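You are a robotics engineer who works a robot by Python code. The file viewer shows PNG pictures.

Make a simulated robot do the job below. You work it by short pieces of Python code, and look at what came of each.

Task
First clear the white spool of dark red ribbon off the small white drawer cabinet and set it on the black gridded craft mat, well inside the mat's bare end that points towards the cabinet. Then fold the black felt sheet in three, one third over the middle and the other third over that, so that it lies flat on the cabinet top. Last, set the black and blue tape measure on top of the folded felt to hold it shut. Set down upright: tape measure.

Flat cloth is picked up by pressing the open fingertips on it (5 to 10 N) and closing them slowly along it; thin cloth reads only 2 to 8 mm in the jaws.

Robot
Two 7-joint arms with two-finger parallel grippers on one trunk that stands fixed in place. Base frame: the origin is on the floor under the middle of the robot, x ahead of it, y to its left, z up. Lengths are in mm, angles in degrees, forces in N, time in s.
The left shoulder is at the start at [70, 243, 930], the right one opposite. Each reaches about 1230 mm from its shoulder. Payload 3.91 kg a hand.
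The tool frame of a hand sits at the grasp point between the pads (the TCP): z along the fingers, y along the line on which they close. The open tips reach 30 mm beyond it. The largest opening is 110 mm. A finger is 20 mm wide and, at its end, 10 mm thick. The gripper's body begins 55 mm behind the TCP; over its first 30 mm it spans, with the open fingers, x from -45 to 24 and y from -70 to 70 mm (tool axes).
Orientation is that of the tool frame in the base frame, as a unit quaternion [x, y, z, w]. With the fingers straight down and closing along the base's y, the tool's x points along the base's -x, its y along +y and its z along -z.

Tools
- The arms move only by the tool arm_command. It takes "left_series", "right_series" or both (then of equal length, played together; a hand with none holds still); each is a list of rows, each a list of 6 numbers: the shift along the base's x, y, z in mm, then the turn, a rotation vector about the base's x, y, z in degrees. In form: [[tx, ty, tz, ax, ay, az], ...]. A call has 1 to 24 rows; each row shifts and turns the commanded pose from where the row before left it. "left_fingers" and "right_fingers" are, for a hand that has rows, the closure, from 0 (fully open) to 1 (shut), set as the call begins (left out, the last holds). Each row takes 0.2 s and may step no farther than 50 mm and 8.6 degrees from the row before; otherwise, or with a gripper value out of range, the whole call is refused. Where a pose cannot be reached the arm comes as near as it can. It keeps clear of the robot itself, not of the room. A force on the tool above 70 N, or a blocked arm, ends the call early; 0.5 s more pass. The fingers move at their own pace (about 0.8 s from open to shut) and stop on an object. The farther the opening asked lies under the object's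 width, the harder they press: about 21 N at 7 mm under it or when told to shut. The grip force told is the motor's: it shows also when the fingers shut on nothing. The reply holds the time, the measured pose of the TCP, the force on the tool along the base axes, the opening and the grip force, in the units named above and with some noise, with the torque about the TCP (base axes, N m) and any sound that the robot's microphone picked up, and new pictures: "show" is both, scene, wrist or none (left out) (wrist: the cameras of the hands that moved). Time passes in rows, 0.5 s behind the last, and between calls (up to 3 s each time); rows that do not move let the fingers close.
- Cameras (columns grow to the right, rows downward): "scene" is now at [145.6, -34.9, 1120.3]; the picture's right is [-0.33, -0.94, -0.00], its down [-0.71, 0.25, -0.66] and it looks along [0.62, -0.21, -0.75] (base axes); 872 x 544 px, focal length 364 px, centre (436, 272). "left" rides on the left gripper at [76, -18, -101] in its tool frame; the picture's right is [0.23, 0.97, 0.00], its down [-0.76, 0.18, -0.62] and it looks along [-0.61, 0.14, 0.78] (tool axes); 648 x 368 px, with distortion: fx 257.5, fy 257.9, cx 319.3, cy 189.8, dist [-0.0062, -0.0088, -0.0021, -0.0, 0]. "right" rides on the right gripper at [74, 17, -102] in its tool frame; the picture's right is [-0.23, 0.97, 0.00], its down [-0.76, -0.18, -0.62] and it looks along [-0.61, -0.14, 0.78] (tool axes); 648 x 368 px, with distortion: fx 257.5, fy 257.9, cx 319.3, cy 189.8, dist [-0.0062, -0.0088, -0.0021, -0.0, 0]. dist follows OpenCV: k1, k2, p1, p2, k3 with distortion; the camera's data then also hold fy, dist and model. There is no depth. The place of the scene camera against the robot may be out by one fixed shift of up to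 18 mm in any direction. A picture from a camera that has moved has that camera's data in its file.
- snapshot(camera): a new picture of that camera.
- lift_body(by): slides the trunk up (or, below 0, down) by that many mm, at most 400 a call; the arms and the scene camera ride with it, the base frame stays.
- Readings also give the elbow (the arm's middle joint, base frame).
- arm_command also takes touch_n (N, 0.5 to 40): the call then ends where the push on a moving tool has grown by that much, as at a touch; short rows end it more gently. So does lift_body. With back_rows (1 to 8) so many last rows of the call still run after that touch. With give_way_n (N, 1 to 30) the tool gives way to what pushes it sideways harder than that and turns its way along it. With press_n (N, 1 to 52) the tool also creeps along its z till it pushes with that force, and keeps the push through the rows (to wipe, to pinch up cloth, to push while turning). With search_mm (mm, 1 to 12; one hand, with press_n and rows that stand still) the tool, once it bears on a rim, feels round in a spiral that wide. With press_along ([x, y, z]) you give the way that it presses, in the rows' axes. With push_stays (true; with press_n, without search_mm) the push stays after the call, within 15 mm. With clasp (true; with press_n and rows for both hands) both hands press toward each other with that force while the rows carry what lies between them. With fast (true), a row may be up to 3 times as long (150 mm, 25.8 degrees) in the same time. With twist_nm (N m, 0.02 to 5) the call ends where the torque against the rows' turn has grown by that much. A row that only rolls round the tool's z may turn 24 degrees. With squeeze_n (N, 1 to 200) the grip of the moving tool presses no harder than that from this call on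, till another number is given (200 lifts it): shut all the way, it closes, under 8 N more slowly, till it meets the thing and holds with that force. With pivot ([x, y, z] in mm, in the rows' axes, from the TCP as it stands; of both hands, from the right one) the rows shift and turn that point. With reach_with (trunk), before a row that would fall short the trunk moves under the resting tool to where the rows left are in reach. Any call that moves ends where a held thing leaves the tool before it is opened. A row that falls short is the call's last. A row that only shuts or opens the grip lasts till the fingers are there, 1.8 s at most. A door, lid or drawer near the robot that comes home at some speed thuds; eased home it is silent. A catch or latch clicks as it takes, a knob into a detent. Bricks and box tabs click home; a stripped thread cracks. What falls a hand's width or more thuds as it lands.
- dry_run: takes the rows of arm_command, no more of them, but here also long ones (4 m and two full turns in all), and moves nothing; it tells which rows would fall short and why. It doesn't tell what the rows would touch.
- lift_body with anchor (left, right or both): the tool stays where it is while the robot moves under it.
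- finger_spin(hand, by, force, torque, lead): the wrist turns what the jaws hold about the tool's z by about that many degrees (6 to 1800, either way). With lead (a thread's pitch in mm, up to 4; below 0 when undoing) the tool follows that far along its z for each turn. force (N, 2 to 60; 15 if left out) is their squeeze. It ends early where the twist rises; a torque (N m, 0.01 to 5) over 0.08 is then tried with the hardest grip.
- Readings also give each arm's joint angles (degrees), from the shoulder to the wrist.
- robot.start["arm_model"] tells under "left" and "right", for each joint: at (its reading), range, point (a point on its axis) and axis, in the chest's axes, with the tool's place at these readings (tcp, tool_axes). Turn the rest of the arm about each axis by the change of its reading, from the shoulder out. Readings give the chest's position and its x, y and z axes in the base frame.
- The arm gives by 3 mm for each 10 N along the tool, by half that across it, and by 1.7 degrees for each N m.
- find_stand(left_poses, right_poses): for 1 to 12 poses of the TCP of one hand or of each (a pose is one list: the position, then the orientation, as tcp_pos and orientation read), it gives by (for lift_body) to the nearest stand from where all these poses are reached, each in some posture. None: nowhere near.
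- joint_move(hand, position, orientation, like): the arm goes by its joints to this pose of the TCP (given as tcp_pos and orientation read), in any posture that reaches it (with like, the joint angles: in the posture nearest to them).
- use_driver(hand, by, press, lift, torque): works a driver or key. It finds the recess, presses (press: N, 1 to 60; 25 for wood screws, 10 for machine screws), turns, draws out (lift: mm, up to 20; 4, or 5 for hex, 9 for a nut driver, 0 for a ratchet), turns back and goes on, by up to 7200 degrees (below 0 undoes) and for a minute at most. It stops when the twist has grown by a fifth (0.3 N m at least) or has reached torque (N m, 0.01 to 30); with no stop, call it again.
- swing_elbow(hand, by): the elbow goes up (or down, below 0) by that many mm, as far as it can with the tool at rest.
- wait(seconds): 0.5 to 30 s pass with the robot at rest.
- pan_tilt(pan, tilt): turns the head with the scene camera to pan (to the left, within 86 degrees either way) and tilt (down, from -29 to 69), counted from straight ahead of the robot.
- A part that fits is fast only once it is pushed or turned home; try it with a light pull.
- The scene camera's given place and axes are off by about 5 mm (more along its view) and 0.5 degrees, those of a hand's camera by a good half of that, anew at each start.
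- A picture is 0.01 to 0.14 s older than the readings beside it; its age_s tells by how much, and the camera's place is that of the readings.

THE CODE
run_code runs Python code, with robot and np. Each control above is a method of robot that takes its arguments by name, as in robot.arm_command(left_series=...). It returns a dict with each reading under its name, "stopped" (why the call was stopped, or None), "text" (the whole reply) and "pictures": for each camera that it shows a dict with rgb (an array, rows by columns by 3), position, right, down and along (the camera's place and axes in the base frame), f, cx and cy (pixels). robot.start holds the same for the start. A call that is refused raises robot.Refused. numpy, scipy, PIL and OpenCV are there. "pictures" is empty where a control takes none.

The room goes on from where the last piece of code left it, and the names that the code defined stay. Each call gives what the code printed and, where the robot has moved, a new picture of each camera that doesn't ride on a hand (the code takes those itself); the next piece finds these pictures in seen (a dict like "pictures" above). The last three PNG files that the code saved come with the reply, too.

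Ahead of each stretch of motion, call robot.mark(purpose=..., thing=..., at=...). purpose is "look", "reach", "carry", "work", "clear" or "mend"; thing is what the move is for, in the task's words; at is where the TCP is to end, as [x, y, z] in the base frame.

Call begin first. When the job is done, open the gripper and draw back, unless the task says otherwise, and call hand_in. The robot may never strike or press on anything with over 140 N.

Request:
begin()

```text
The code runs in /workdir/runs/start0.
clock: 0.0
left_tcp_pos: [636.3, -88.8, 1119.5]
left_orientation: [0.0, 1.0, 0.001, -0.001]
left_force: [0.5, -0.4, -0.1]
left_ft_torque: [0.0, 0.06, 0.0]
left_finger_gap: 110.0
left_grasp_force: 0.1
left_joint angles: [106.0, 16.2, -66.2, 96.1, -70.2, 115.2, -92.4]
left_elbow: [571.4, 362.7, 1090.3]
right_tcp_pos: [474.7, -555.4, 1046.9]
right_orientation: [0.0, 1.0, 0.001, -0.001]
right_force: [-0.1, -0.3, -0.7]
right_ft_torque: [0.04, 0.01, -0.01]
right_finger_gap: 110.0
right_grasp_force: 0.0
right_joint angles: [24.9, 115.0, -2.7, 119.3, 121.4, -98.1, 25.5]
right_elbow: [7.5, -732.4, 1149.5]
trunk travel left (down, up): [-375.0, 565.0]
chest position: [6.2, -4.2, 929.4]
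chest axes: [[1.0, -0.0002, -0.0069], [0.0002, 1.0, 0.004], [0.0069, -0.004, 1.0]]
head pan, tilt: [-19.1, 48.3]
at 0 s; pictures: scene
```

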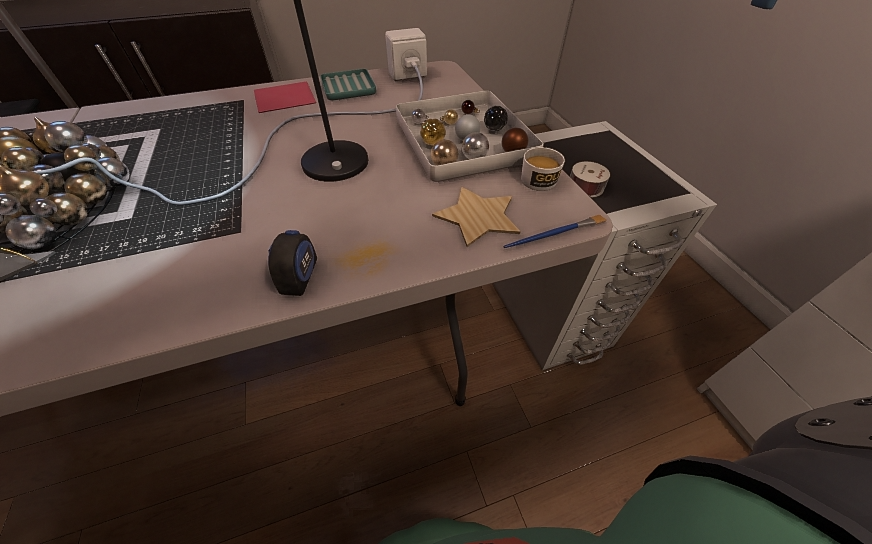

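```python
import numpy as np, cv2, json
from PIL import Image
print(robot.start.keys())
print(robot.start['pictures'].keys())
p=robot.start['pictures']['scene']
print({k:v for k,v in p.items() if k!='rgb'})
print(robot.start['arm_model'])
def save(p,name,crop=None,s=1,gain=1.0):
    im=p['rgb'] if isinstance(p,dict) else p
    if crop: 
        x0,y0,x1,y1=crop; im=im[y0:y1,x0:x1]
    if gain!=1.0:
        im=(255*(im/255.)**(1/gain)).astype(np.uint8)
    im=cv2.resize(im,None,fx=s,fy=s,interpolation=cv2.INTER_CUBIC)
    Image.fromarray(im).save(name)
S0=p
save(p,'a.png',(480,90,760,300),4,1.5)
L0=robot.snapshot(camera='left')
print(L0.keys())
R0=robot.snapshot(camera='right')
save(L0['pictures']['left'],'l.png',None,2,1.3)
save(R0['pictures']['right'],'r.png',None,2,1.3)
print({k:v for k,v in R0['pictures']['right'].items() if k!='rgb'})
```

```text
dict_keys(['stopped', 'text', 'clock', 'left_tcp_pos', 'left_orientation', 'left_force', 'left_ft_torque', 'left_finger_gap', 'left_grasp_force', 'left_joint angles', 'left_elbow', 'right_tcp_pos', 'right_orientation', 'right_force', 'right_ft_torque', 'right_finger_gap', 'right_grasp_force', 'right_joint angles', 'right_elbow', 'trunk travel left (down, up)', 'chest position', 'chest axes', 'head pan, tilt', 'pictures', 'arm_model'])
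dict_keys(['scene', 'right', 'left'])
{'position': array([ 145.6,  -34.9, 1120.3]), 'right': array([-0.3274, -0.9449, -0.0015]), 'down': array([-0.7098,  0.247 , -0.6597]), 'along': array([ 0.6237, -0.2149, -0.7515]), 'f': 363.5, 'cx': 436.0, 'cy': 272.0, 'age_s': 0.039}
{'left': {'at': [106.01, 16.21, -66.19, 96.08, -70.18, 115.15, -92.41], 'range': [[-66.0, 170.0], [-23.0, 147.0], [-147.0, 147.0], [2.0, 144.0], [-164.0, 164.0], [-115.0, 115.0], [-172.0, 172.0]], 'point': [[63.5, 159.6, 0.5], [63.5, 246.2, 0.2], [213.0, 291.7, 44.0], [566.6, 365.2, 163.5], [606.3, 228.1, 244.2], [617.3, -77.9, 390.8], [618.1, -78.3, 335.8]], 'axis': [[0.0, -1.0, 0.004], [-0.2825, 0.0038, 0.9593], [-0.9212, -0.2801, -0.2702], [0.3665, -0.391, -0.8442], [-0.0326, 0.9014, -0.4317], [0.999, 0.0422, 0.0127], [-0.013, 0.0069, 0.9999]], 'slides': [False, False, False, False, False, False, False], 'tcp': [619.8, -79.2, 200.8], 'tool_axes': [[-0.9999, -0.0001, -0.013], [-0.0001, 1.0, -0.0069], [0.013, -0.0069, -0.9999]]}, 'right': {'at': [24.86, 114.97, -2.73, 119.29, 121.45, -98.09, 25.48], 'range': [[-66.0, 170.0], [-23.0, 147.0], [-147.0, 147.0], [2.0, 144.0], [-164.0, 164.0], [-115.0, 115.0], [-172.0, 172.0]], 'point': [[63.5, -152.2, 1.8], [63.5, -238.8, 2.1], [34.3, -385.6, 64.7], [0.3, -728.9, 224.9], [153.7, -690.4, 268.3], [456.5, -545.6, 319.0], [457.2, -546.0, 264.0]], 'axis': [[0.0, -1.0, 0.004], [-0.9044, -0.0017, -0.4267], [-0.1802, -0.905, 0.3854], [-0.3434, 0.425, 0.8375], [0.8921, 0.4265, 0.1493], [0.4298, -0.9029, 0.0115], [0.0127, -0.0067, -0.9999]], 'slides': [False, False, False, False, False, False, False], 'tcp': [458.9, -546.9, 129.0], 'tool_axes': [[-0.9999, 0.0003, -0.0127], [0.0003, 1.0, -0.0067], [0.0127, -0.0067, -0.9999]]}}
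dict_keys(['stopped', 'text', 'taken', 'pictures'])
{'position': array([ 401. , -538.4, 1149.3]), 'right': array([0.2273, 0.9738, 0.0012]), 'down': array([ 0.7625, -0.1787,  0.6218]), 'along': array([ 0.6057, -0.1404, -0.7832]), 'f': 257.5, 'cx': 319.3, 'cy': 189.8, 'fy': 257.9, 'dist': array([-0.0062, -0.0088, -0.0021, -0.    ,  0.    ]), 'model': 'radial', 'age_s': 0.014}
at 0 s; pictures: a.png, l.png, r.png
```

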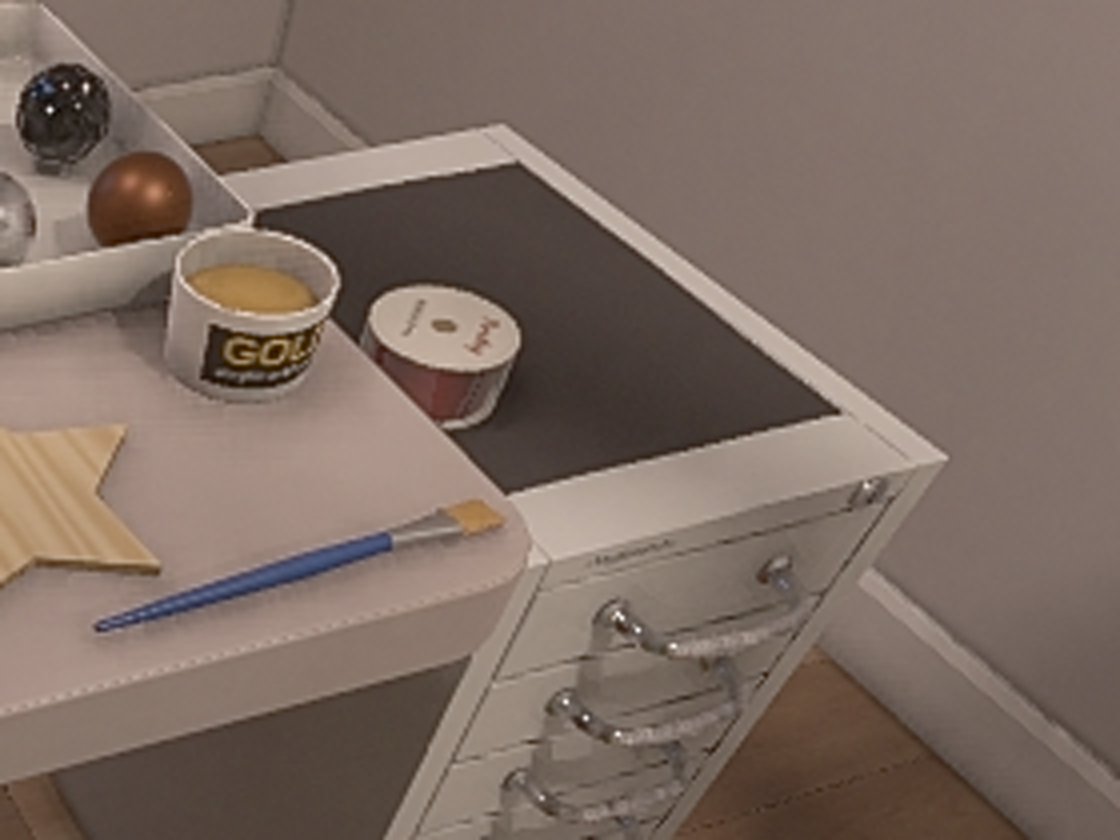

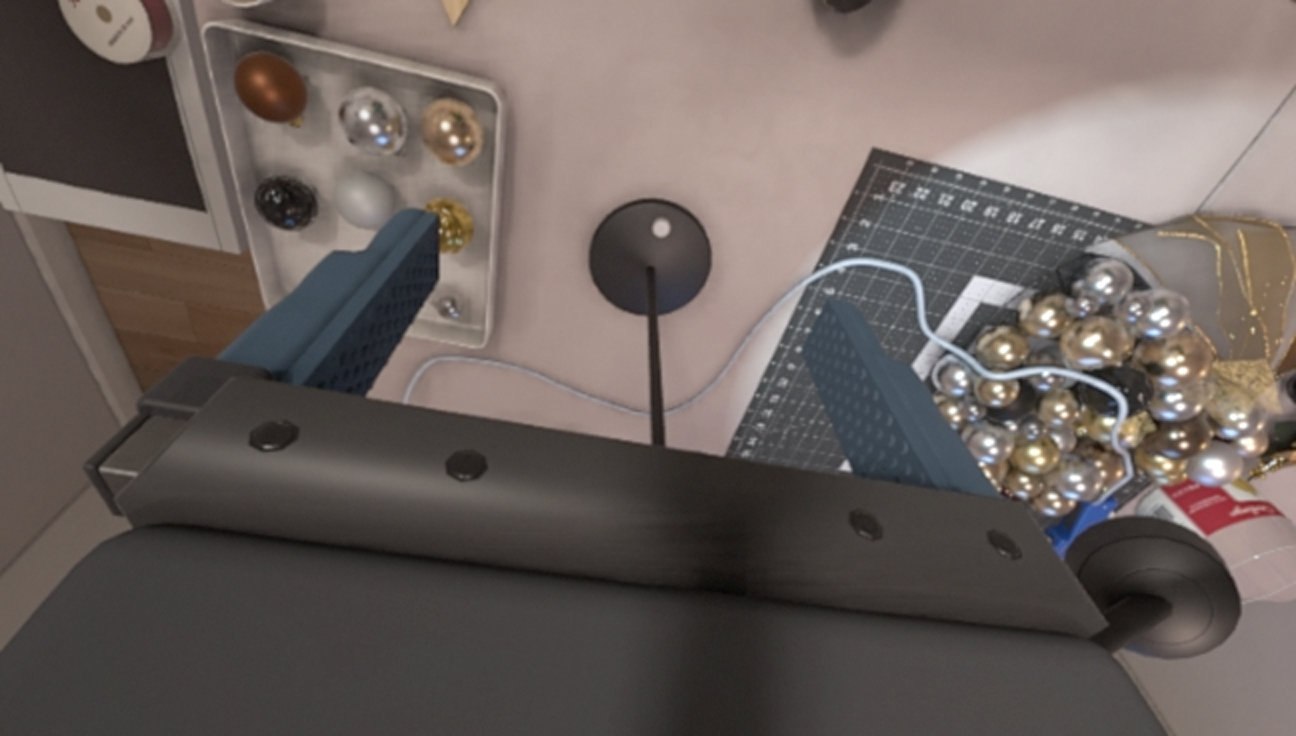

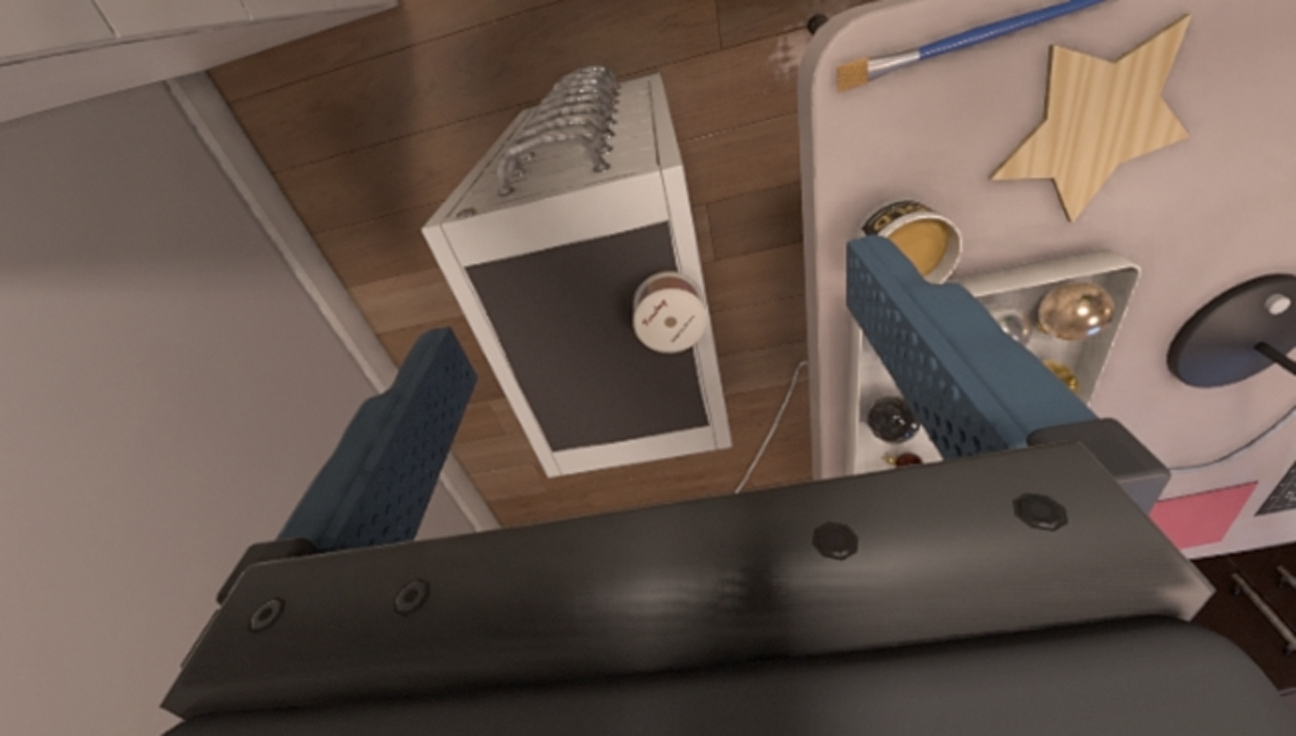

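```python
L0=L0['pictures']['left'] if 'pictures' in L0 else L0
R0=R0['pictures']['right'] if 'pictures' in R0 else R0
def ray(p,u,v):
    if 'dist' in p:
        K=np.array([[p['f'],0,p['cx']],[0,p['fy'],p['cy']],[0,0,1]])
        x,y=cv2.undistortPoints(np.array([[[u,v]]],float),K,np.array(p['dist'],float))[0,0]
    else:
        x=(u-p['cx'])/p['f']; y=(v-p['cy'])/p['f']
    d=np.array(p['right'])*x+np.array(p['down'])*y+np.array(p['along'])
    return np.array(p['position'],float), d/np.linalg.norm(d)
def onz(p,u,v,z):
    o,d=ray(p,u,v); return o+d*(z-o[2])/d[2]
def proj(p,P):
    q=np.array(P,float)-np.array(p['position'])
    c=np.array([q@p['right'],q@p['down'],q@p['along']])
    if 'dist' in p:
        K=np.array([[p['f'],0,p['cx']],[0,p['fy'],p['cy']],[0,0,1]])
        return cv2.projectPoints(c.reshape(1,1,3),np.zeros(3),np.zeros(3),K,np.array(p['dist'],float))[0][0,0]
    return np.array([p['cx']+p['f']*c[0]/c[2],p['cy']+p['f']*c[1]/c[2]])
def tri(*obs):
    A=np.zeros((3,3));b=np.zeros(3);rs=[]
    for p,u,v in obs:
        o,d=ray(p,u,v);M=np.eye(3)-np.outer(d,d);A+=M;b+=M@o;rs.append((o,M))
    X=np.linalg.solve(A,b)
    return X.round(1),[round(float(np.linalg.norm(M@(X-o))),1) for o,M in rs]
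def grid(p,name,crop,s=4,gain=1.4,step=20,pts=None):
    x0,y0,x1,y1=crop
    im=p['rgb'][y0:y1,x0:x1]
    im=(255*(im/255.)**(1/gain)).astype(np.uint8)
    im=cv2.resize(im,None,fx=s,fy=s,interpolation=cv2.INTER_CUBIC).copy()
    for x in range((x0//step+1)*step,x1,step):
        X=int((x-x0+.5)*s); cv2.line(im,(X,0),(X,10),(255,255,0),1); cv2.putText(im,str(x),(X-12,22),0,.4,(255,255,0),1)
        for y in range((y0//step+1)*step,y1,step):
            cv2.circle(im,(X,int((y-y0+.5)*s)),1,(0,255,255),-1)
    for y in range((y0//step+1)*step,y1,step):
        Y=int((y-y0+.5)*s); cv2.line(im,(0,Y),(10,Y),(255,255,0),1); cv2.putText(im,str(y),(12,Y+4),0,.4,(255,255,0),1)
    if pts is not None:
        for P in pts:
            u,v=proj(p,P); cv2.drawMarker(im,(int((u-x0+.5)*s),int((v-y0+.5)*s)),(0,255,0),cv2.MARKER_CROSS,9,1)
    Image.fromarray(im).save(name)
grid(R0,'r.png',(195,60,395,250),5)
grid(S0,'a.png',(520,110,730,250),5)
grid(S0,'b.png',(0,0,400,320),3)
```

```text
at 0 s; pictures: r.png, a.png, b.png
```

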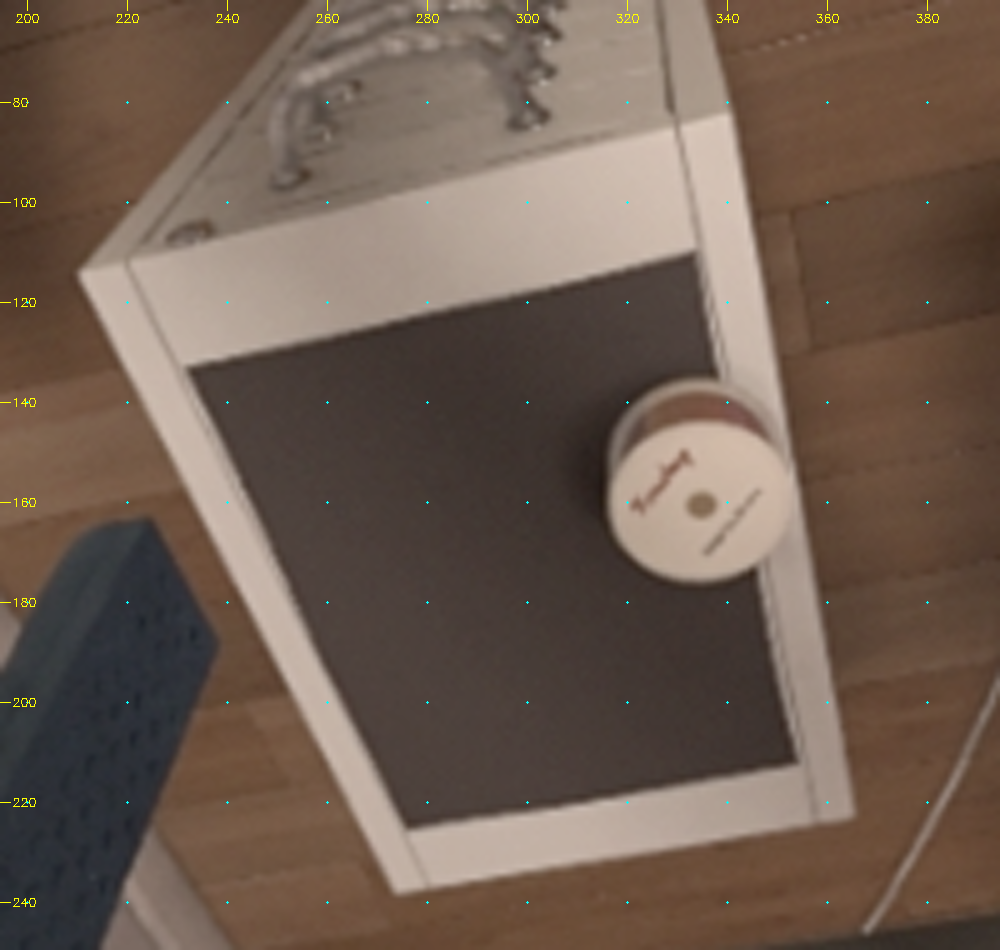

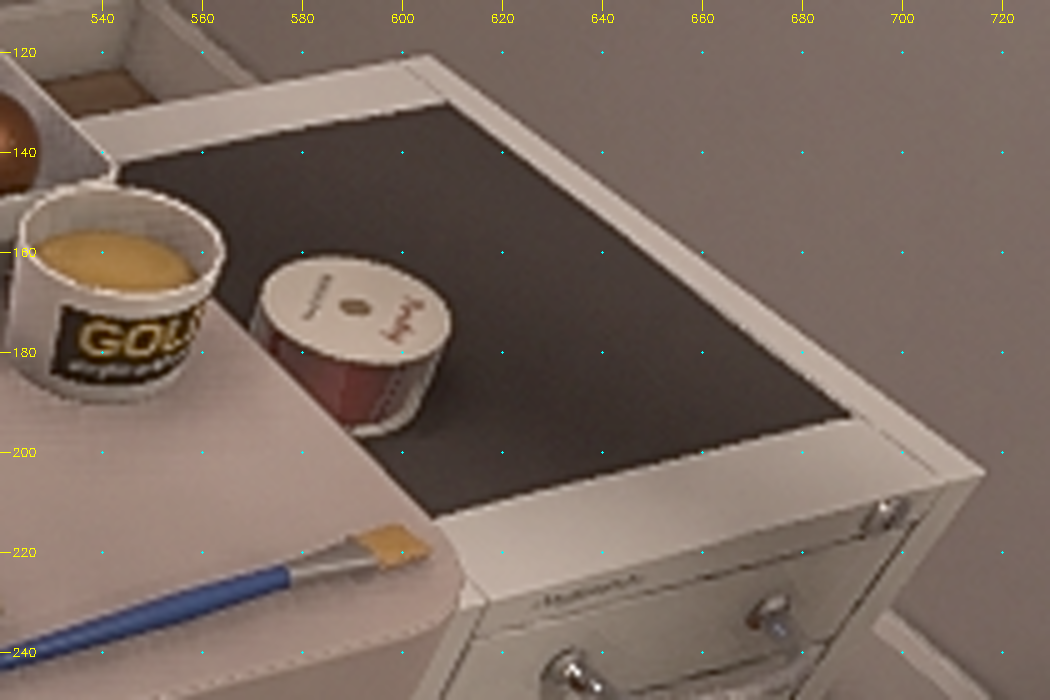

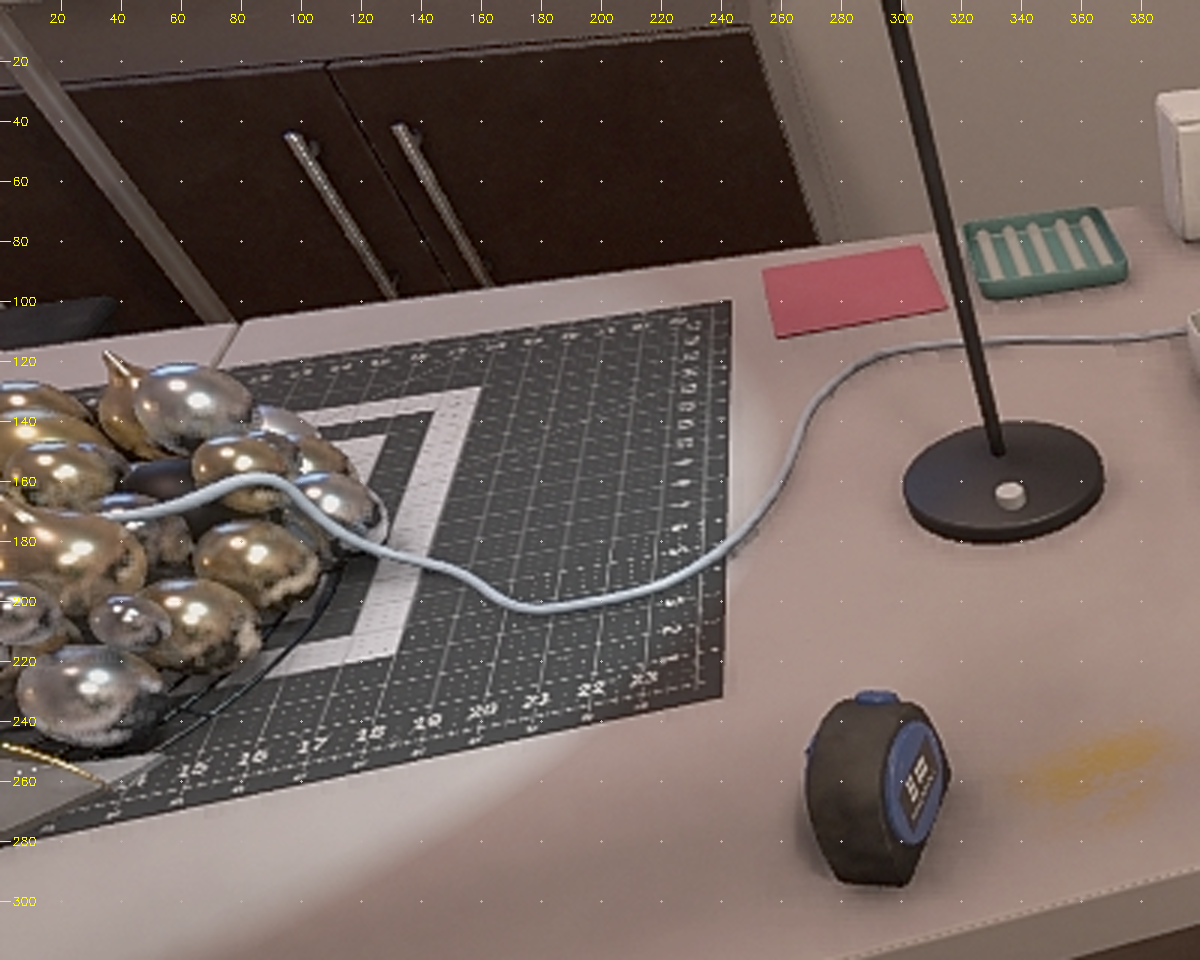

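```python
print('cab front right',tri((R0,210.2,113.6),(S0,716.3,203.6)))
print('cab back right',tri((R0,273.5,238.3),(S0,605.6,120.4)))
print('cab front left',tri((R0,340.6,82),(S0,611.5,230)))
print('felt FR',tri((R0,232,132.6),(S0,690,192.5)))
print('felt BR',tri((R0,276,225),(S0,609,130)))
print('spool hub',tri((R0,334.7,160.2),(S0,590.3,170.8)))
print('spool hub L/R',tri((R0,334.7,160.2),(L0,52.3,7)))
print('felt BL L/R',tri((R0,354,211.8),(L0,103.5,105.5)))
print('felt BR L/R',tri((R0,276,225),(L0,2.5,86)))
print('cab BL L/R',tri((R0,365.5,222.8),(L0,119.5,126.5)))
print('lamp button',tri((R0,638.5,152),(L0,330.5,113.7),(S0,336,163.5)))
print('lamp button LR',tri((R0,638.5,152),(L0,330.5,113.7)))
print('star tip',tri((R0,536,110),(L0,227,13),(S0,463.5,186.5)))
print('star tip LR',tri((R0,536,110),(L0,227,13)))
print('mat corner',tri((L0,436.5,74),(S0,240,231.5)))
grid(L0,'l.png',(0,0,330,200),4)
grid(L0,'l2.png',(330,0,648,330),3)
grid(R0,'r.png',(380,0,648,290),4)
```

```text
cab front right (array([ 549.1, -812.3,  625.3]), [6.4, 6.4])
cab back right (array([ 933.2, -805.2,  638.8]), [8.2, 8.2])
cab front left (array([ 544.9, -534.2,  636.8]), [7.0, 7.0])
felt FR (array([ 597.6, -784.6,  628.5]), [7.1, 7.1])
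felt BR (array([ 883.1, -779.8,  638.5]), [7.3, 7.3])
spool hub (array([ 691.1, -575.1,  672.6]), [6.1, 6.1])
spool hub L/R (array([ 697.9, -571.3,  663.2]), [5.2, 5.2])
felt BL L/R (array([ 896. , -553.5,  626.1]), [6.0, 6.0])
felt BR L/R (array([ 897.4, -780.9,  625.5]), [5.7, 5.7])
cab BL L/R (array([ 944. , -527.5,  628. ]), [6.4, 6.4])
lamp button (array([735.5, -48.4, 770.5]), [4.3, 5.6, 5.5])
lamp button LR (array([737.8, -44.3, 769.4]), [3.8, 3.8])
star tip (array([ 624. , -239.6,  752.5]), [5.0, 7.7, 9.7])
star tip LR (array([ 627.7, -233.8,  750.1]), [3.2, 3.2])
mat corner (array([631.6, 116. , 747.9]), [3.8, 3.8])
at 0 s; pictures: l.png, l2.png, r.png
```

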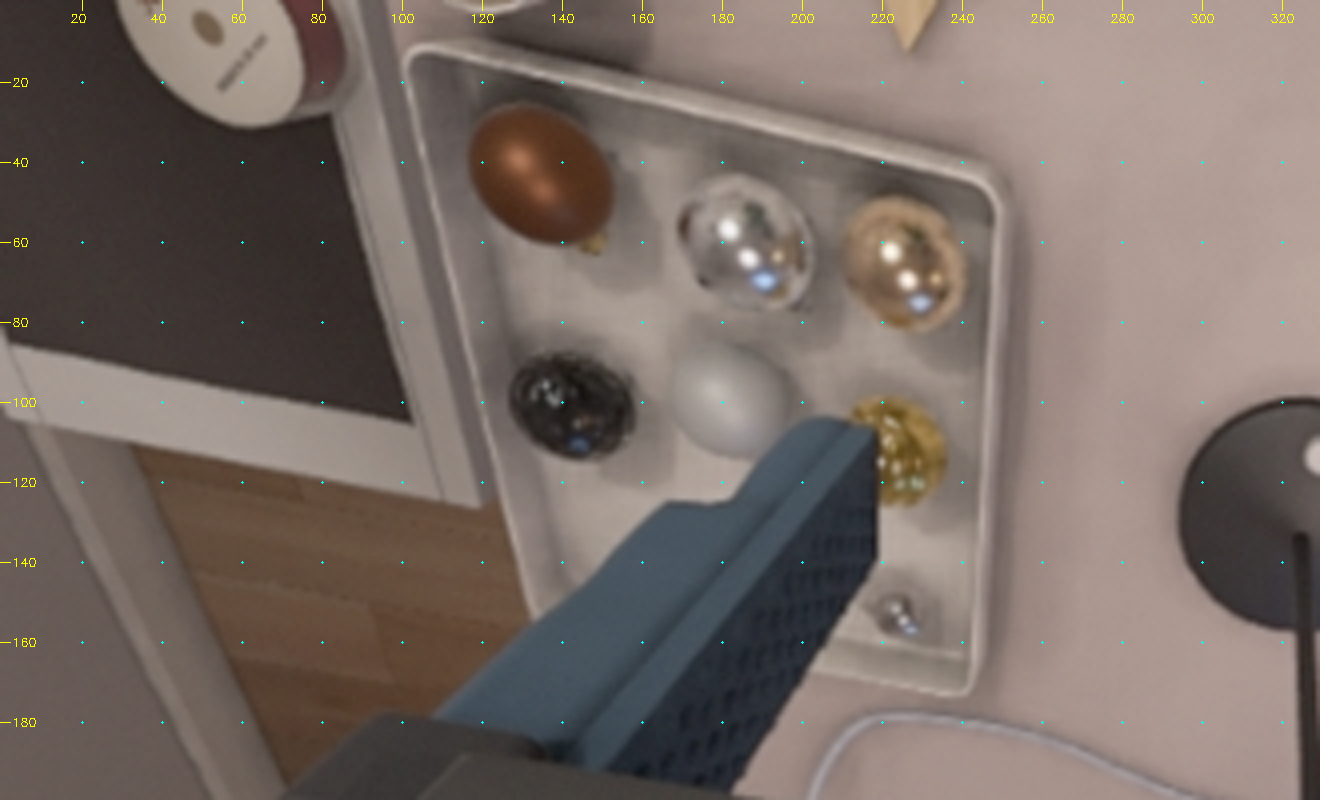

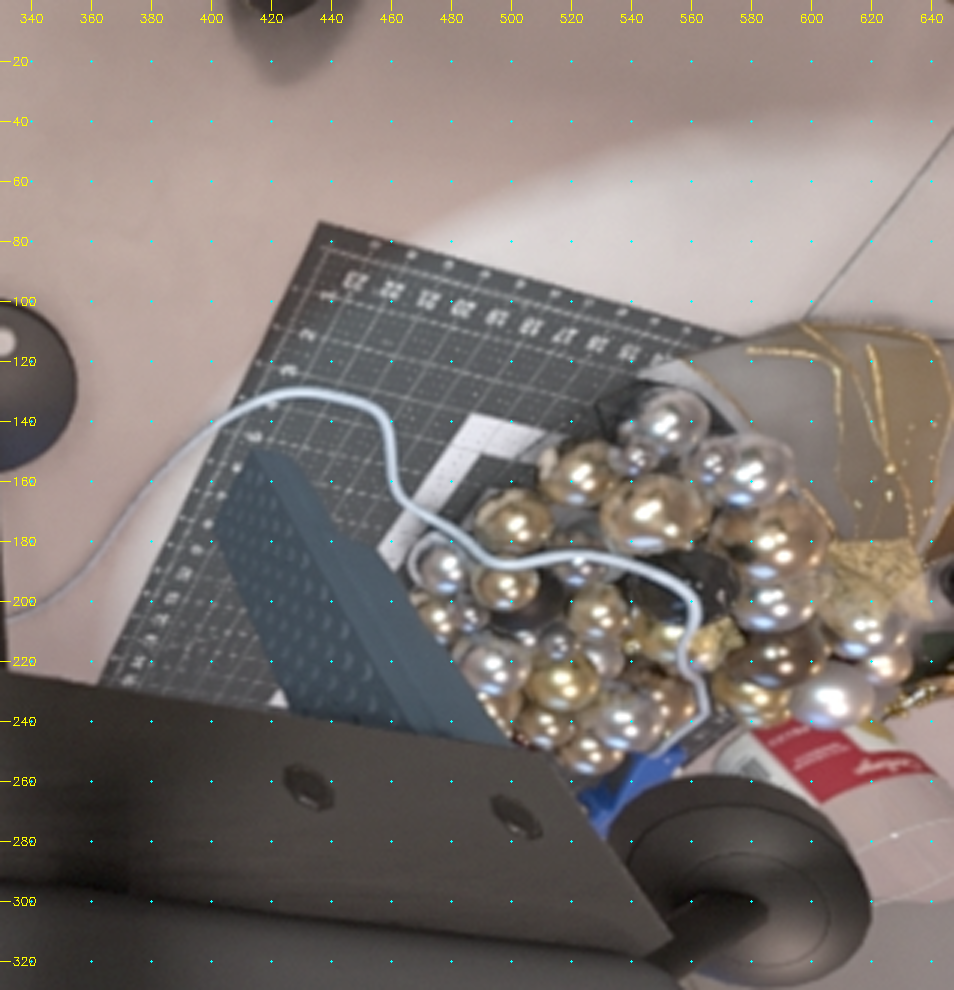

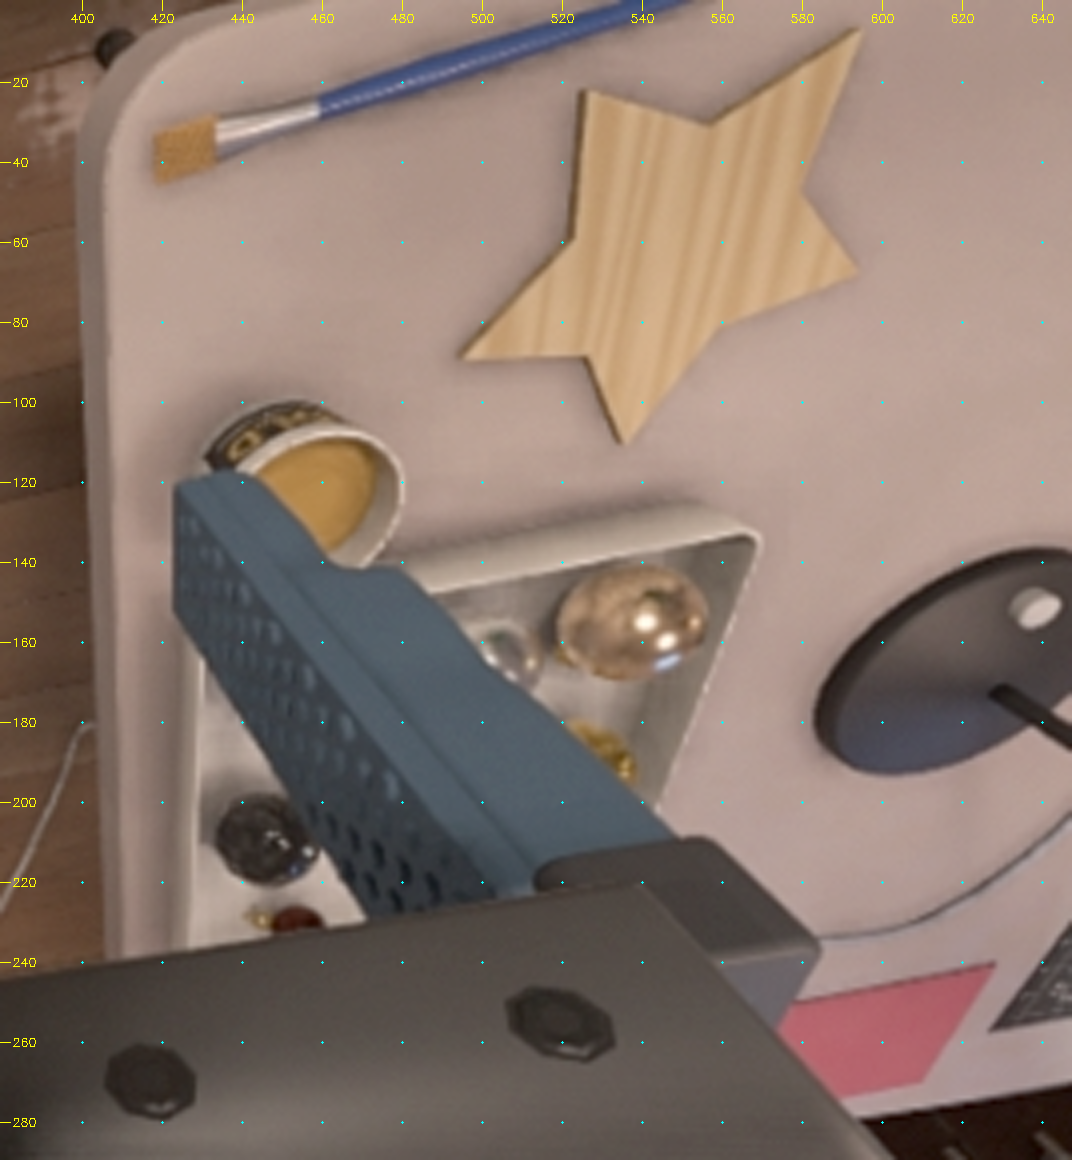

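```python
robot.mark(purpose='look',thing='black gridded craft mat and the lamp beside it',at=[474.7,-555.4,1046.9])
r=robot.pan_tilt(pan=8,tilt=20)
S1=r['pictures']['scene']
print(r['text'])
save(S1,'a.png',None,2,1.4)
```

```text
clock: 1.3
left_tcp_pos: [636.5, -89.0, 1119.6]
left_orientation: [0.0, 1.0, 0.001, -0.001]
left_force: [-0.1, 0.6, -0.8]
left_ft_torque: [0.01, 0.0, 0.02]
left_finger_gap: 110.0
left_grasp_force: 0.0
left_joint angles: [106.0, 16.2, -66.2, 96.0, -70.2, 115.2, -92.4]
left_elbow: [573.8, 361.5, 1091.1]
right_tcp_pos: [474.8, -555.5, 1046.5]
right_orientation: [0.0, 1.0, 0.001, -0.001]
right_force: [0.1, 0.6, -0.2]
right_ft_torque: [0.02, 0.01, 0.0]
right_finger_gap: 110.0
right_grasp_force: 0.2
right_joint angles: [24.9, 114.9, -2.8, 119.3, 121.5, -98.1, 25.5]
right_elbow: [9.1, -735.0, 1150.9]
trunk travel left (down, up): [-375.0, 565.0]
chest position: [6.2, -4.2, 929.4]
chest axes: [[1.0, 0.0, -0.007], [0.0, 1.0, 0.004], [0.007, -0.004, 1.0]]
head pan, tilt: [8.0, 20.0]
at 1 s; pictures: scene, a.png
```

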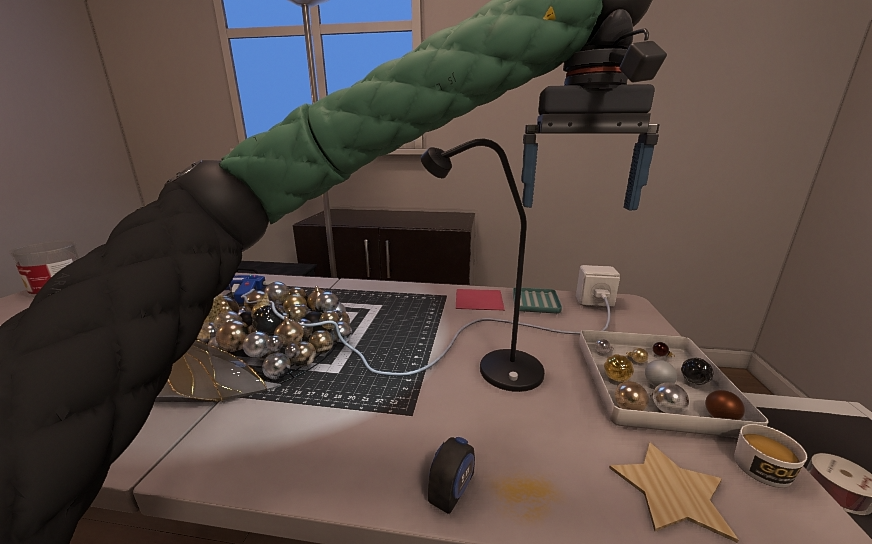

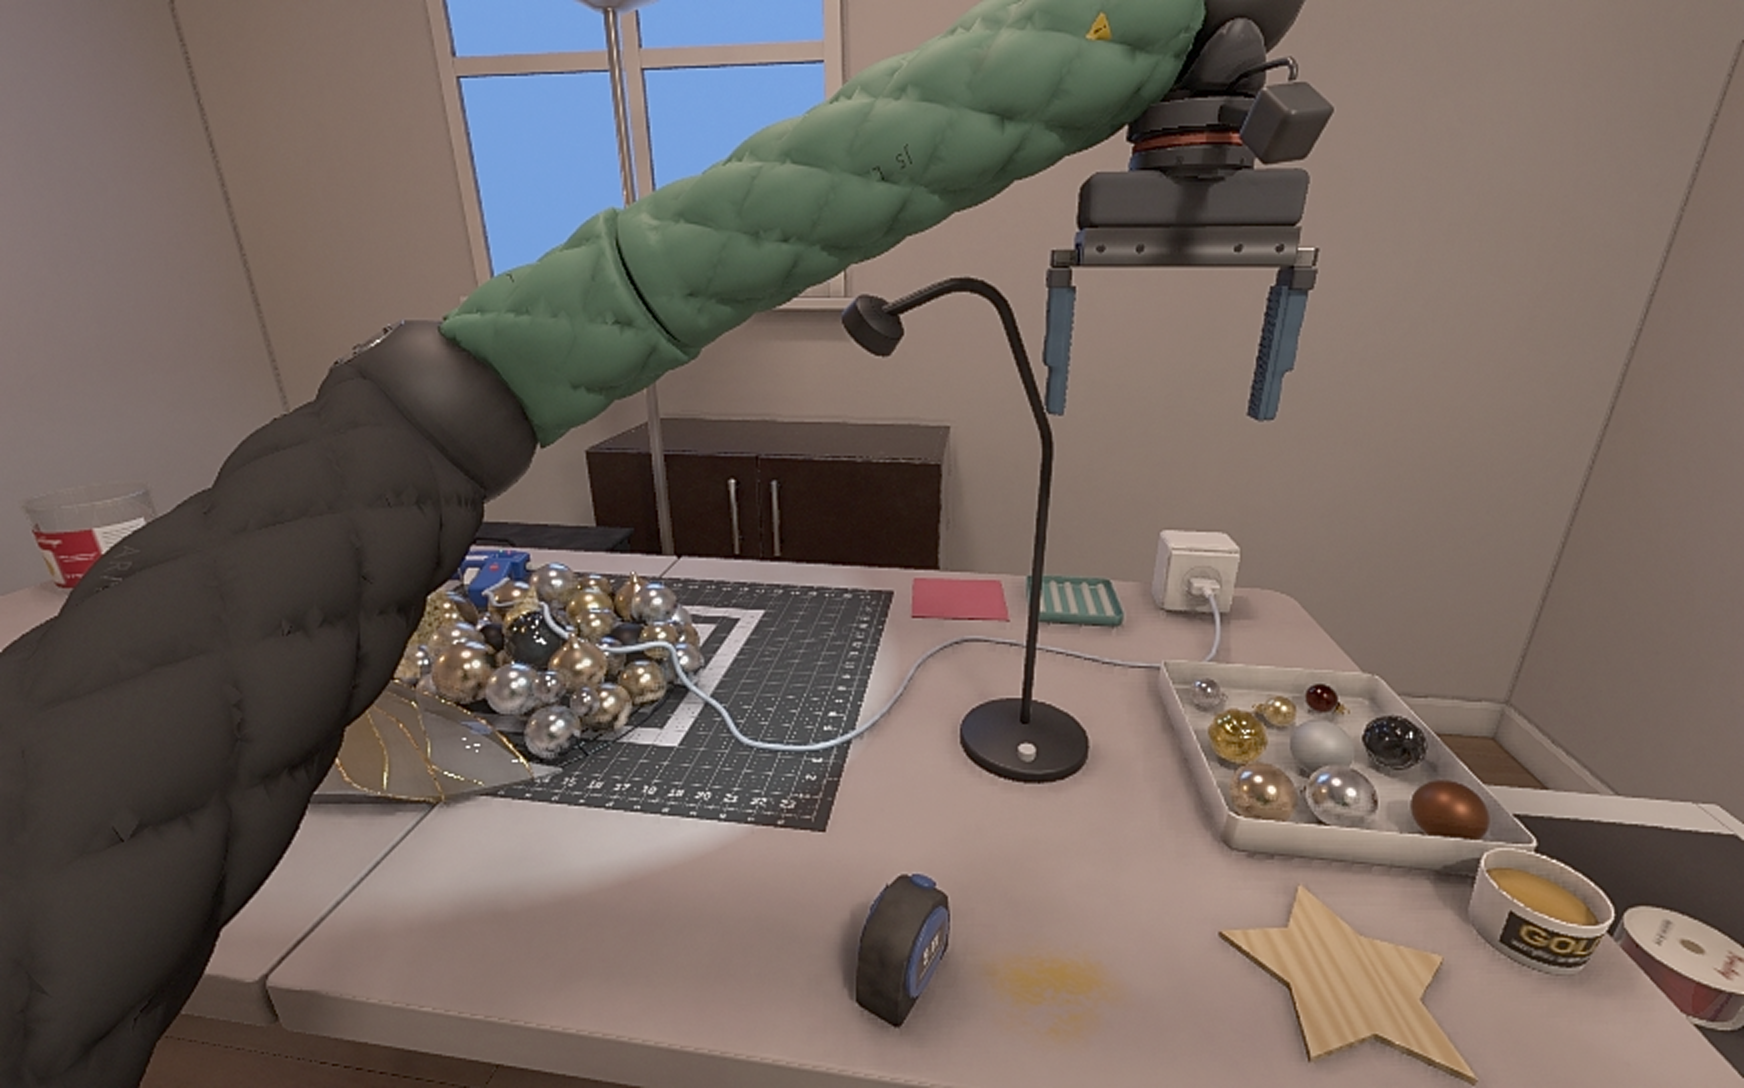

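```python
print({k:v for k,v in S1.items() if k!='rgb'})
ZT=745
for n,uv in dict(matNR=(412.5,415.5),matFR=(446.5,295.5),whiteNR=(339,373),whiteFR=(382,305),cord1=(390,373.5),cord2=(425,368),cord3=(370,370),cord4=(360,356),cord5=(446,352),cord6=(487,320),wreathR=(350,340),tapeNear=(449,511),lampbase=(512,372),tableNL=(135,488),tabFR=(645,297)).items():
    print(n,onz(S1,*uv,ZT).round())
print('pole base',tri((S1,512.7,360),(L0,325,134)))
print('pole base',tri((S0,332,150),(L0,325,134),(R0,629,172)))
def onx(p,u,v,x):
    o,d=ray(p,u,v); return o+d*(x-o[0])/d[0]
for x in (770,800,830):
    print(x,[onx(S1,u,v,x).round().tolist() for u,v in [(523,220),(503,155),(485,142),(445,155),(436,162),(422,157),(441,177)]])
print('pole L0 bottom edge', tri((L0,329,222),(S1,518,300)))
# left finger tips as seen by scene camera
for P in ([636.5,-89+60,1089.6],[636.5,-89-60,1089.6]): print(proj(S1,P))
grid(S1,'a.png',(330,110,680,430),3)
grid(S1,'b.png',(400,410,510,530),8,step=10)
grid(S0,'c.png',(250,210,340,310),9,step=10)
```

```text
{'position': array([ 170.5,   11. , 1172.3]), 'right': array([ 0.1385, -0.9903, -0.0049]), 'down': array([-0.3449, -0.0436, -0.9376]), 'along': array([ 0.9284,  0.1316, -0.3476]), 'f': 363.5, 'cx': 436.0, 'cy': 272.0, 'age_s': 0.035}
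matNR [637. 117. 745.]
matFR [1123.  116.  745.]
whiteNR [731. 281. 745.]
whiteFR [1037.  283.  745.]
cord1 [742. 183. 745.]
cord2 [769. 119. 745.]
cord3 [748. 225. 745.]
cord4 [792. 260. 745.]
cord5 [831.  84. 745.]
cord6 [987.  -1. 745.]
wreathR [851. 304. 745.]
tapeNear [484.  41. 745.]
lampbase [778. -51. 745.]
tableNL [459. 450. 745.]
tabFR [1184. -443.  745.]
pole base (array([769.4, -46.8, 779. ]), [2.5, 2.5])
pole base (array([775.6, -48.8, 773.8]), [4.8, 5.8, 4.7])
770 [[770.0, -48.0, 1045.0], [770.0, -10.0, 1146.0], [770.0, 19.0, 1165.0], [770.0, 81.0, 1146.0], [770.0, 95.0, 1135.0], [770.0, 118.0, 1143.0], [770.0, 87.0, 1112.0]]
800 [[800.0, -51.0, 1039.0], [800.0, -11.0, 1145.0], [800.0, 19.0, 1165.0], [800.0, 84.0, 1145.0], [800.0, 99.0, 1133.0], [800.0, 123.0, 1141.0], [800.0, 91.0, 1109.0]]
830 [[830.0, -54.0, 1032.0], [830.0, -12.0, 1143.0], [830.0, 19.0, 1164.0], [830.0, 88.0, 1143.0], [830.0, 103.0, 1132.0], [830.0, 128.0, 1140.0], [830.0, 95.0, 1106.0]]
pole L0 bottom edge (array([870.6, -35.6, 877.3]), [30.5, 30.5])
[519.32713596 207.09691248]
[620.41791258 209.08835653]
at 1 s; pictures: a.png, b.png, c.png
```

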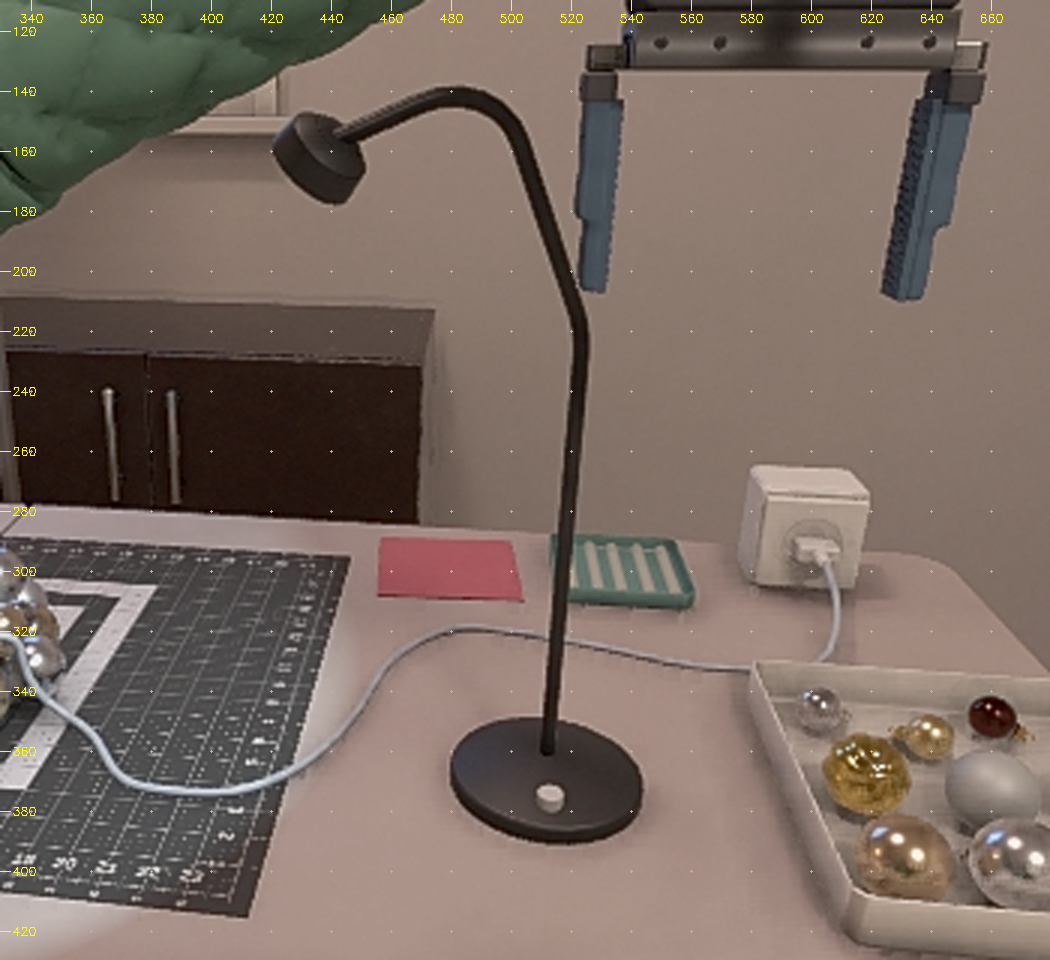

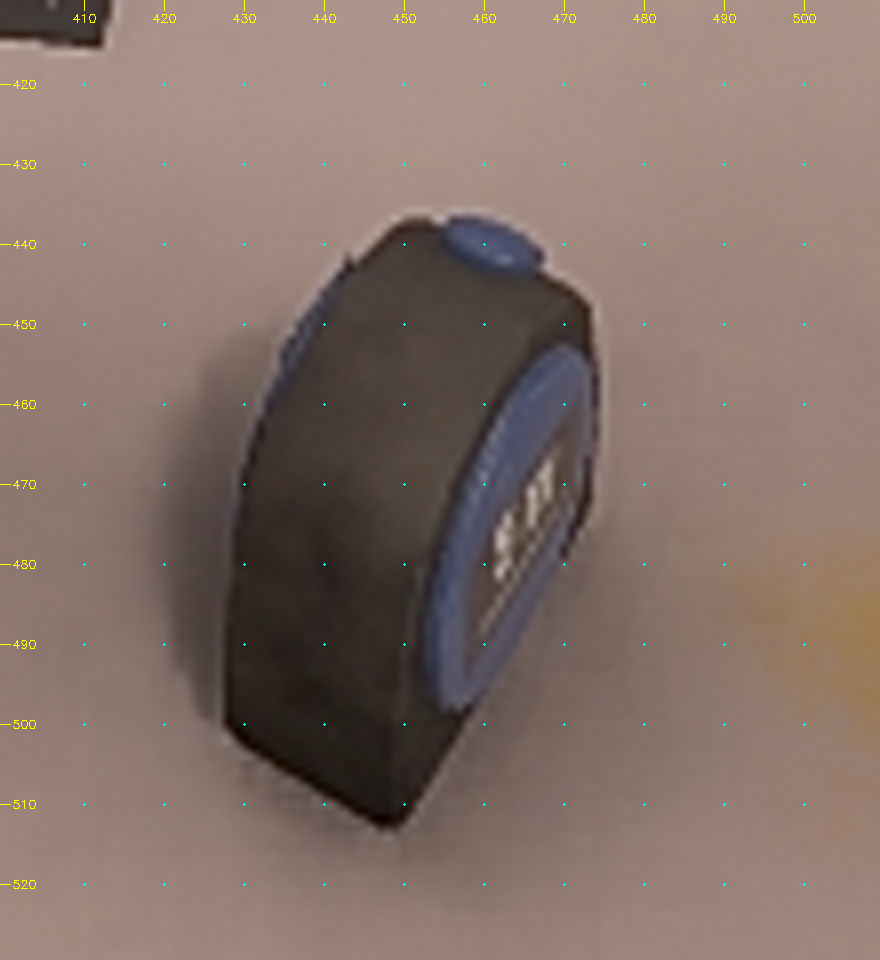

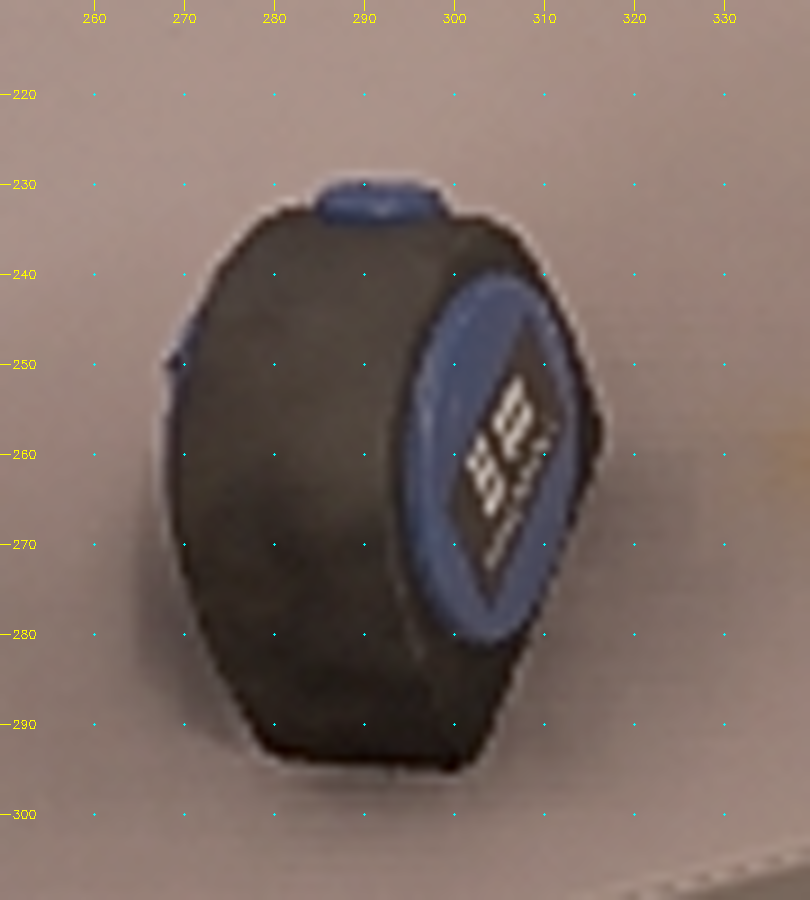

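```python
from scipy.spatial.transform import Rotation as Rot, Slerp
from scipy.optimize import least_squares
# small bundle adjustment: scene shift + small per-camera rotations
obs={
 'cabFR':[('R',210.2,113.6),('S0',716.3,203.6)],
 'cabBR':[('R',273.5,238.3),('S0',605.6,120.4)],
 'cabFL':[('R',340.6,82),('S0',611.5,230)],
 'feltFR':[('R',232,132.6),('S0',690,192.5)],
 'feltBR':[('R',276,225),('S0',609,130),('L',1.8,85)],
 'feltBL':[('R',354,211.8),('L',102.3,104.5)],
 'cabBL':[('R',365.5,222.8),('L',119,126)],
 'hub':[('R',334.7,160.2),('S0',590.3,170.8),('L',51.3,6.3),('S1',846,473)],
 'btn':[('R',638.3,151),('L',330.3,113.3),('S0',336,163.5),('S1',513,374.3)],
 'star':[('R',535.3,110),('L',226.5,12),('S0',463.5,186.5),('S1',649.5,442)],
 'mat':[('L',435.8,73),('S0',240,231.5),('S1',412.3,415)],
 'matF':[('R',627,256.5),('S0',243,99.5),('S1',446,295)],
 'white':[('L',487,137),('S0',130.5,217.5),('S1',338.7,372.5)],
}
cams0={'R':R0,'L':L0,'S0':S0,'S1':S1}
def adj(p,dp,rv):
    q=dict(p);R_=Rot.from_rotvec(np.radians(rv))
    q['position']=np.array(p['position'])+dp
    for k in('right','down','along'): q[k]=R_.apply(np.array(p[k]))
    return q
names=list(obs)
X0=np.array([tri(*[(cams0[c],u,v) for c,u,v in obs[n]])[0] for n in names])
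def unpack(x):
    c={'R':adj(R0,x[0:3],x[3:6]),'L':adj(L0,x[6:9],x[9:12]),'S0':adj(S0,x[12:15],x[15:18]),'S1':adj(S1,x[12:15],x[15:18]+x[18:21])}
    return c,x[21:].reshape(-1,3)
def res(x):
    c,X=unpack(x);r=[]
    for n,P in zip(names,X):
        for k,u,v in obs[n]: r+=list((proj(c[k],P)-[u,v])/0.6)
    r+=list(x[0:3]/3)+list(x[3:6]/.35)+list(x[6:9]/3)+list(x[9:12]/.35)+list(x[12:15]/11)+list(x[15:18]/.5)+list(x[18:21]/.25)
    r+=list((proj(c['S1'],[636.5,-89+60,1089.6])-[527.5,206.5])/1.5)+list((proj(c['S1'],[636.5,-89-60,1089.6])-[630.5,209])/1.5)
    zc=X[[0,1,2,6],2]; r+=list((zc-zc.mean())/.5); r+=list((X[[3,4,5],2]-zc.mean()-2)/.5)
    zm=X[[10,11,12],2]; r+=list((zm-zm.mean())/.5)
    return np.array(r)
s=least_squares(res,np.r_[np.zeros(21),X0.ravel()])
C,X=unpack(s.x); print(s.x[:21].round(2).reshape(-1,3), np.abs(s.fun).max())
for n,P in zip(names,X): print(n,P.round(1))
SC_dp=s.x[12:15]; SC_rv=s.x[15:18]
zh=X[7,2]
print('spool rim',[onz(C['R'],u,v,zh).round(1).tolist() for u,v in[(316.3,159),(353,160),(334,143.3),(334.5,175.8)]])
print('feltFL',onz(C['R'],333.6,109.5,X[3,2]))
d=robot.dry_run(right_series=[[200,-15,-300,0,-25,0]])
print(d)
```

```text
[[-0.14 -0.01 -1.53]
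 [-0.07  0.29 -0.03]
 [ 0.75  0.08  5.49]
 [-0.3  -0.19 -0.1 ]
 [ 4.78  8.58 -0.24]
 [-0.45  0.19  0.35]
 [-0.41  0.26 -0.1 ]] 2.473204501565268
cabFR [ 549.8 -805.6  631.5]
cabBR [ 944.5 -807.5  631.6]
cabFL [ 549.  -533.3  631.8]
feltFR [ 598.4 -778.8  633.5]
feltBR [ 891.8 -780.2  633.6]
feltBL [ 890.7 -555.6  633.6]
cabBL [ 941.6 -530.6  631.6]
hub [ 694.9 -573.4  669.3]
btn [740.  -44.1 764.1]
star [ 627.1 -238.   749.6]
mat [634.8 120.9 743.2]
matF [1111.4  121.6  743.5]
white [722.8 283.9 743.4]
spool rim [[683.3, -611.7, 669.3], [703.8, -534.9, 669.3], [655.0, -567.2, 669.3], [735.6, -581.9, 669.3]]
feltFL [ 598.60892331 -555.30500265  633.54270662]
{'stopped': None, 'text': 'every row is in reach', 'every row is in reach': '', 'pictures': {}}
at 1 s; pictures: scene
```

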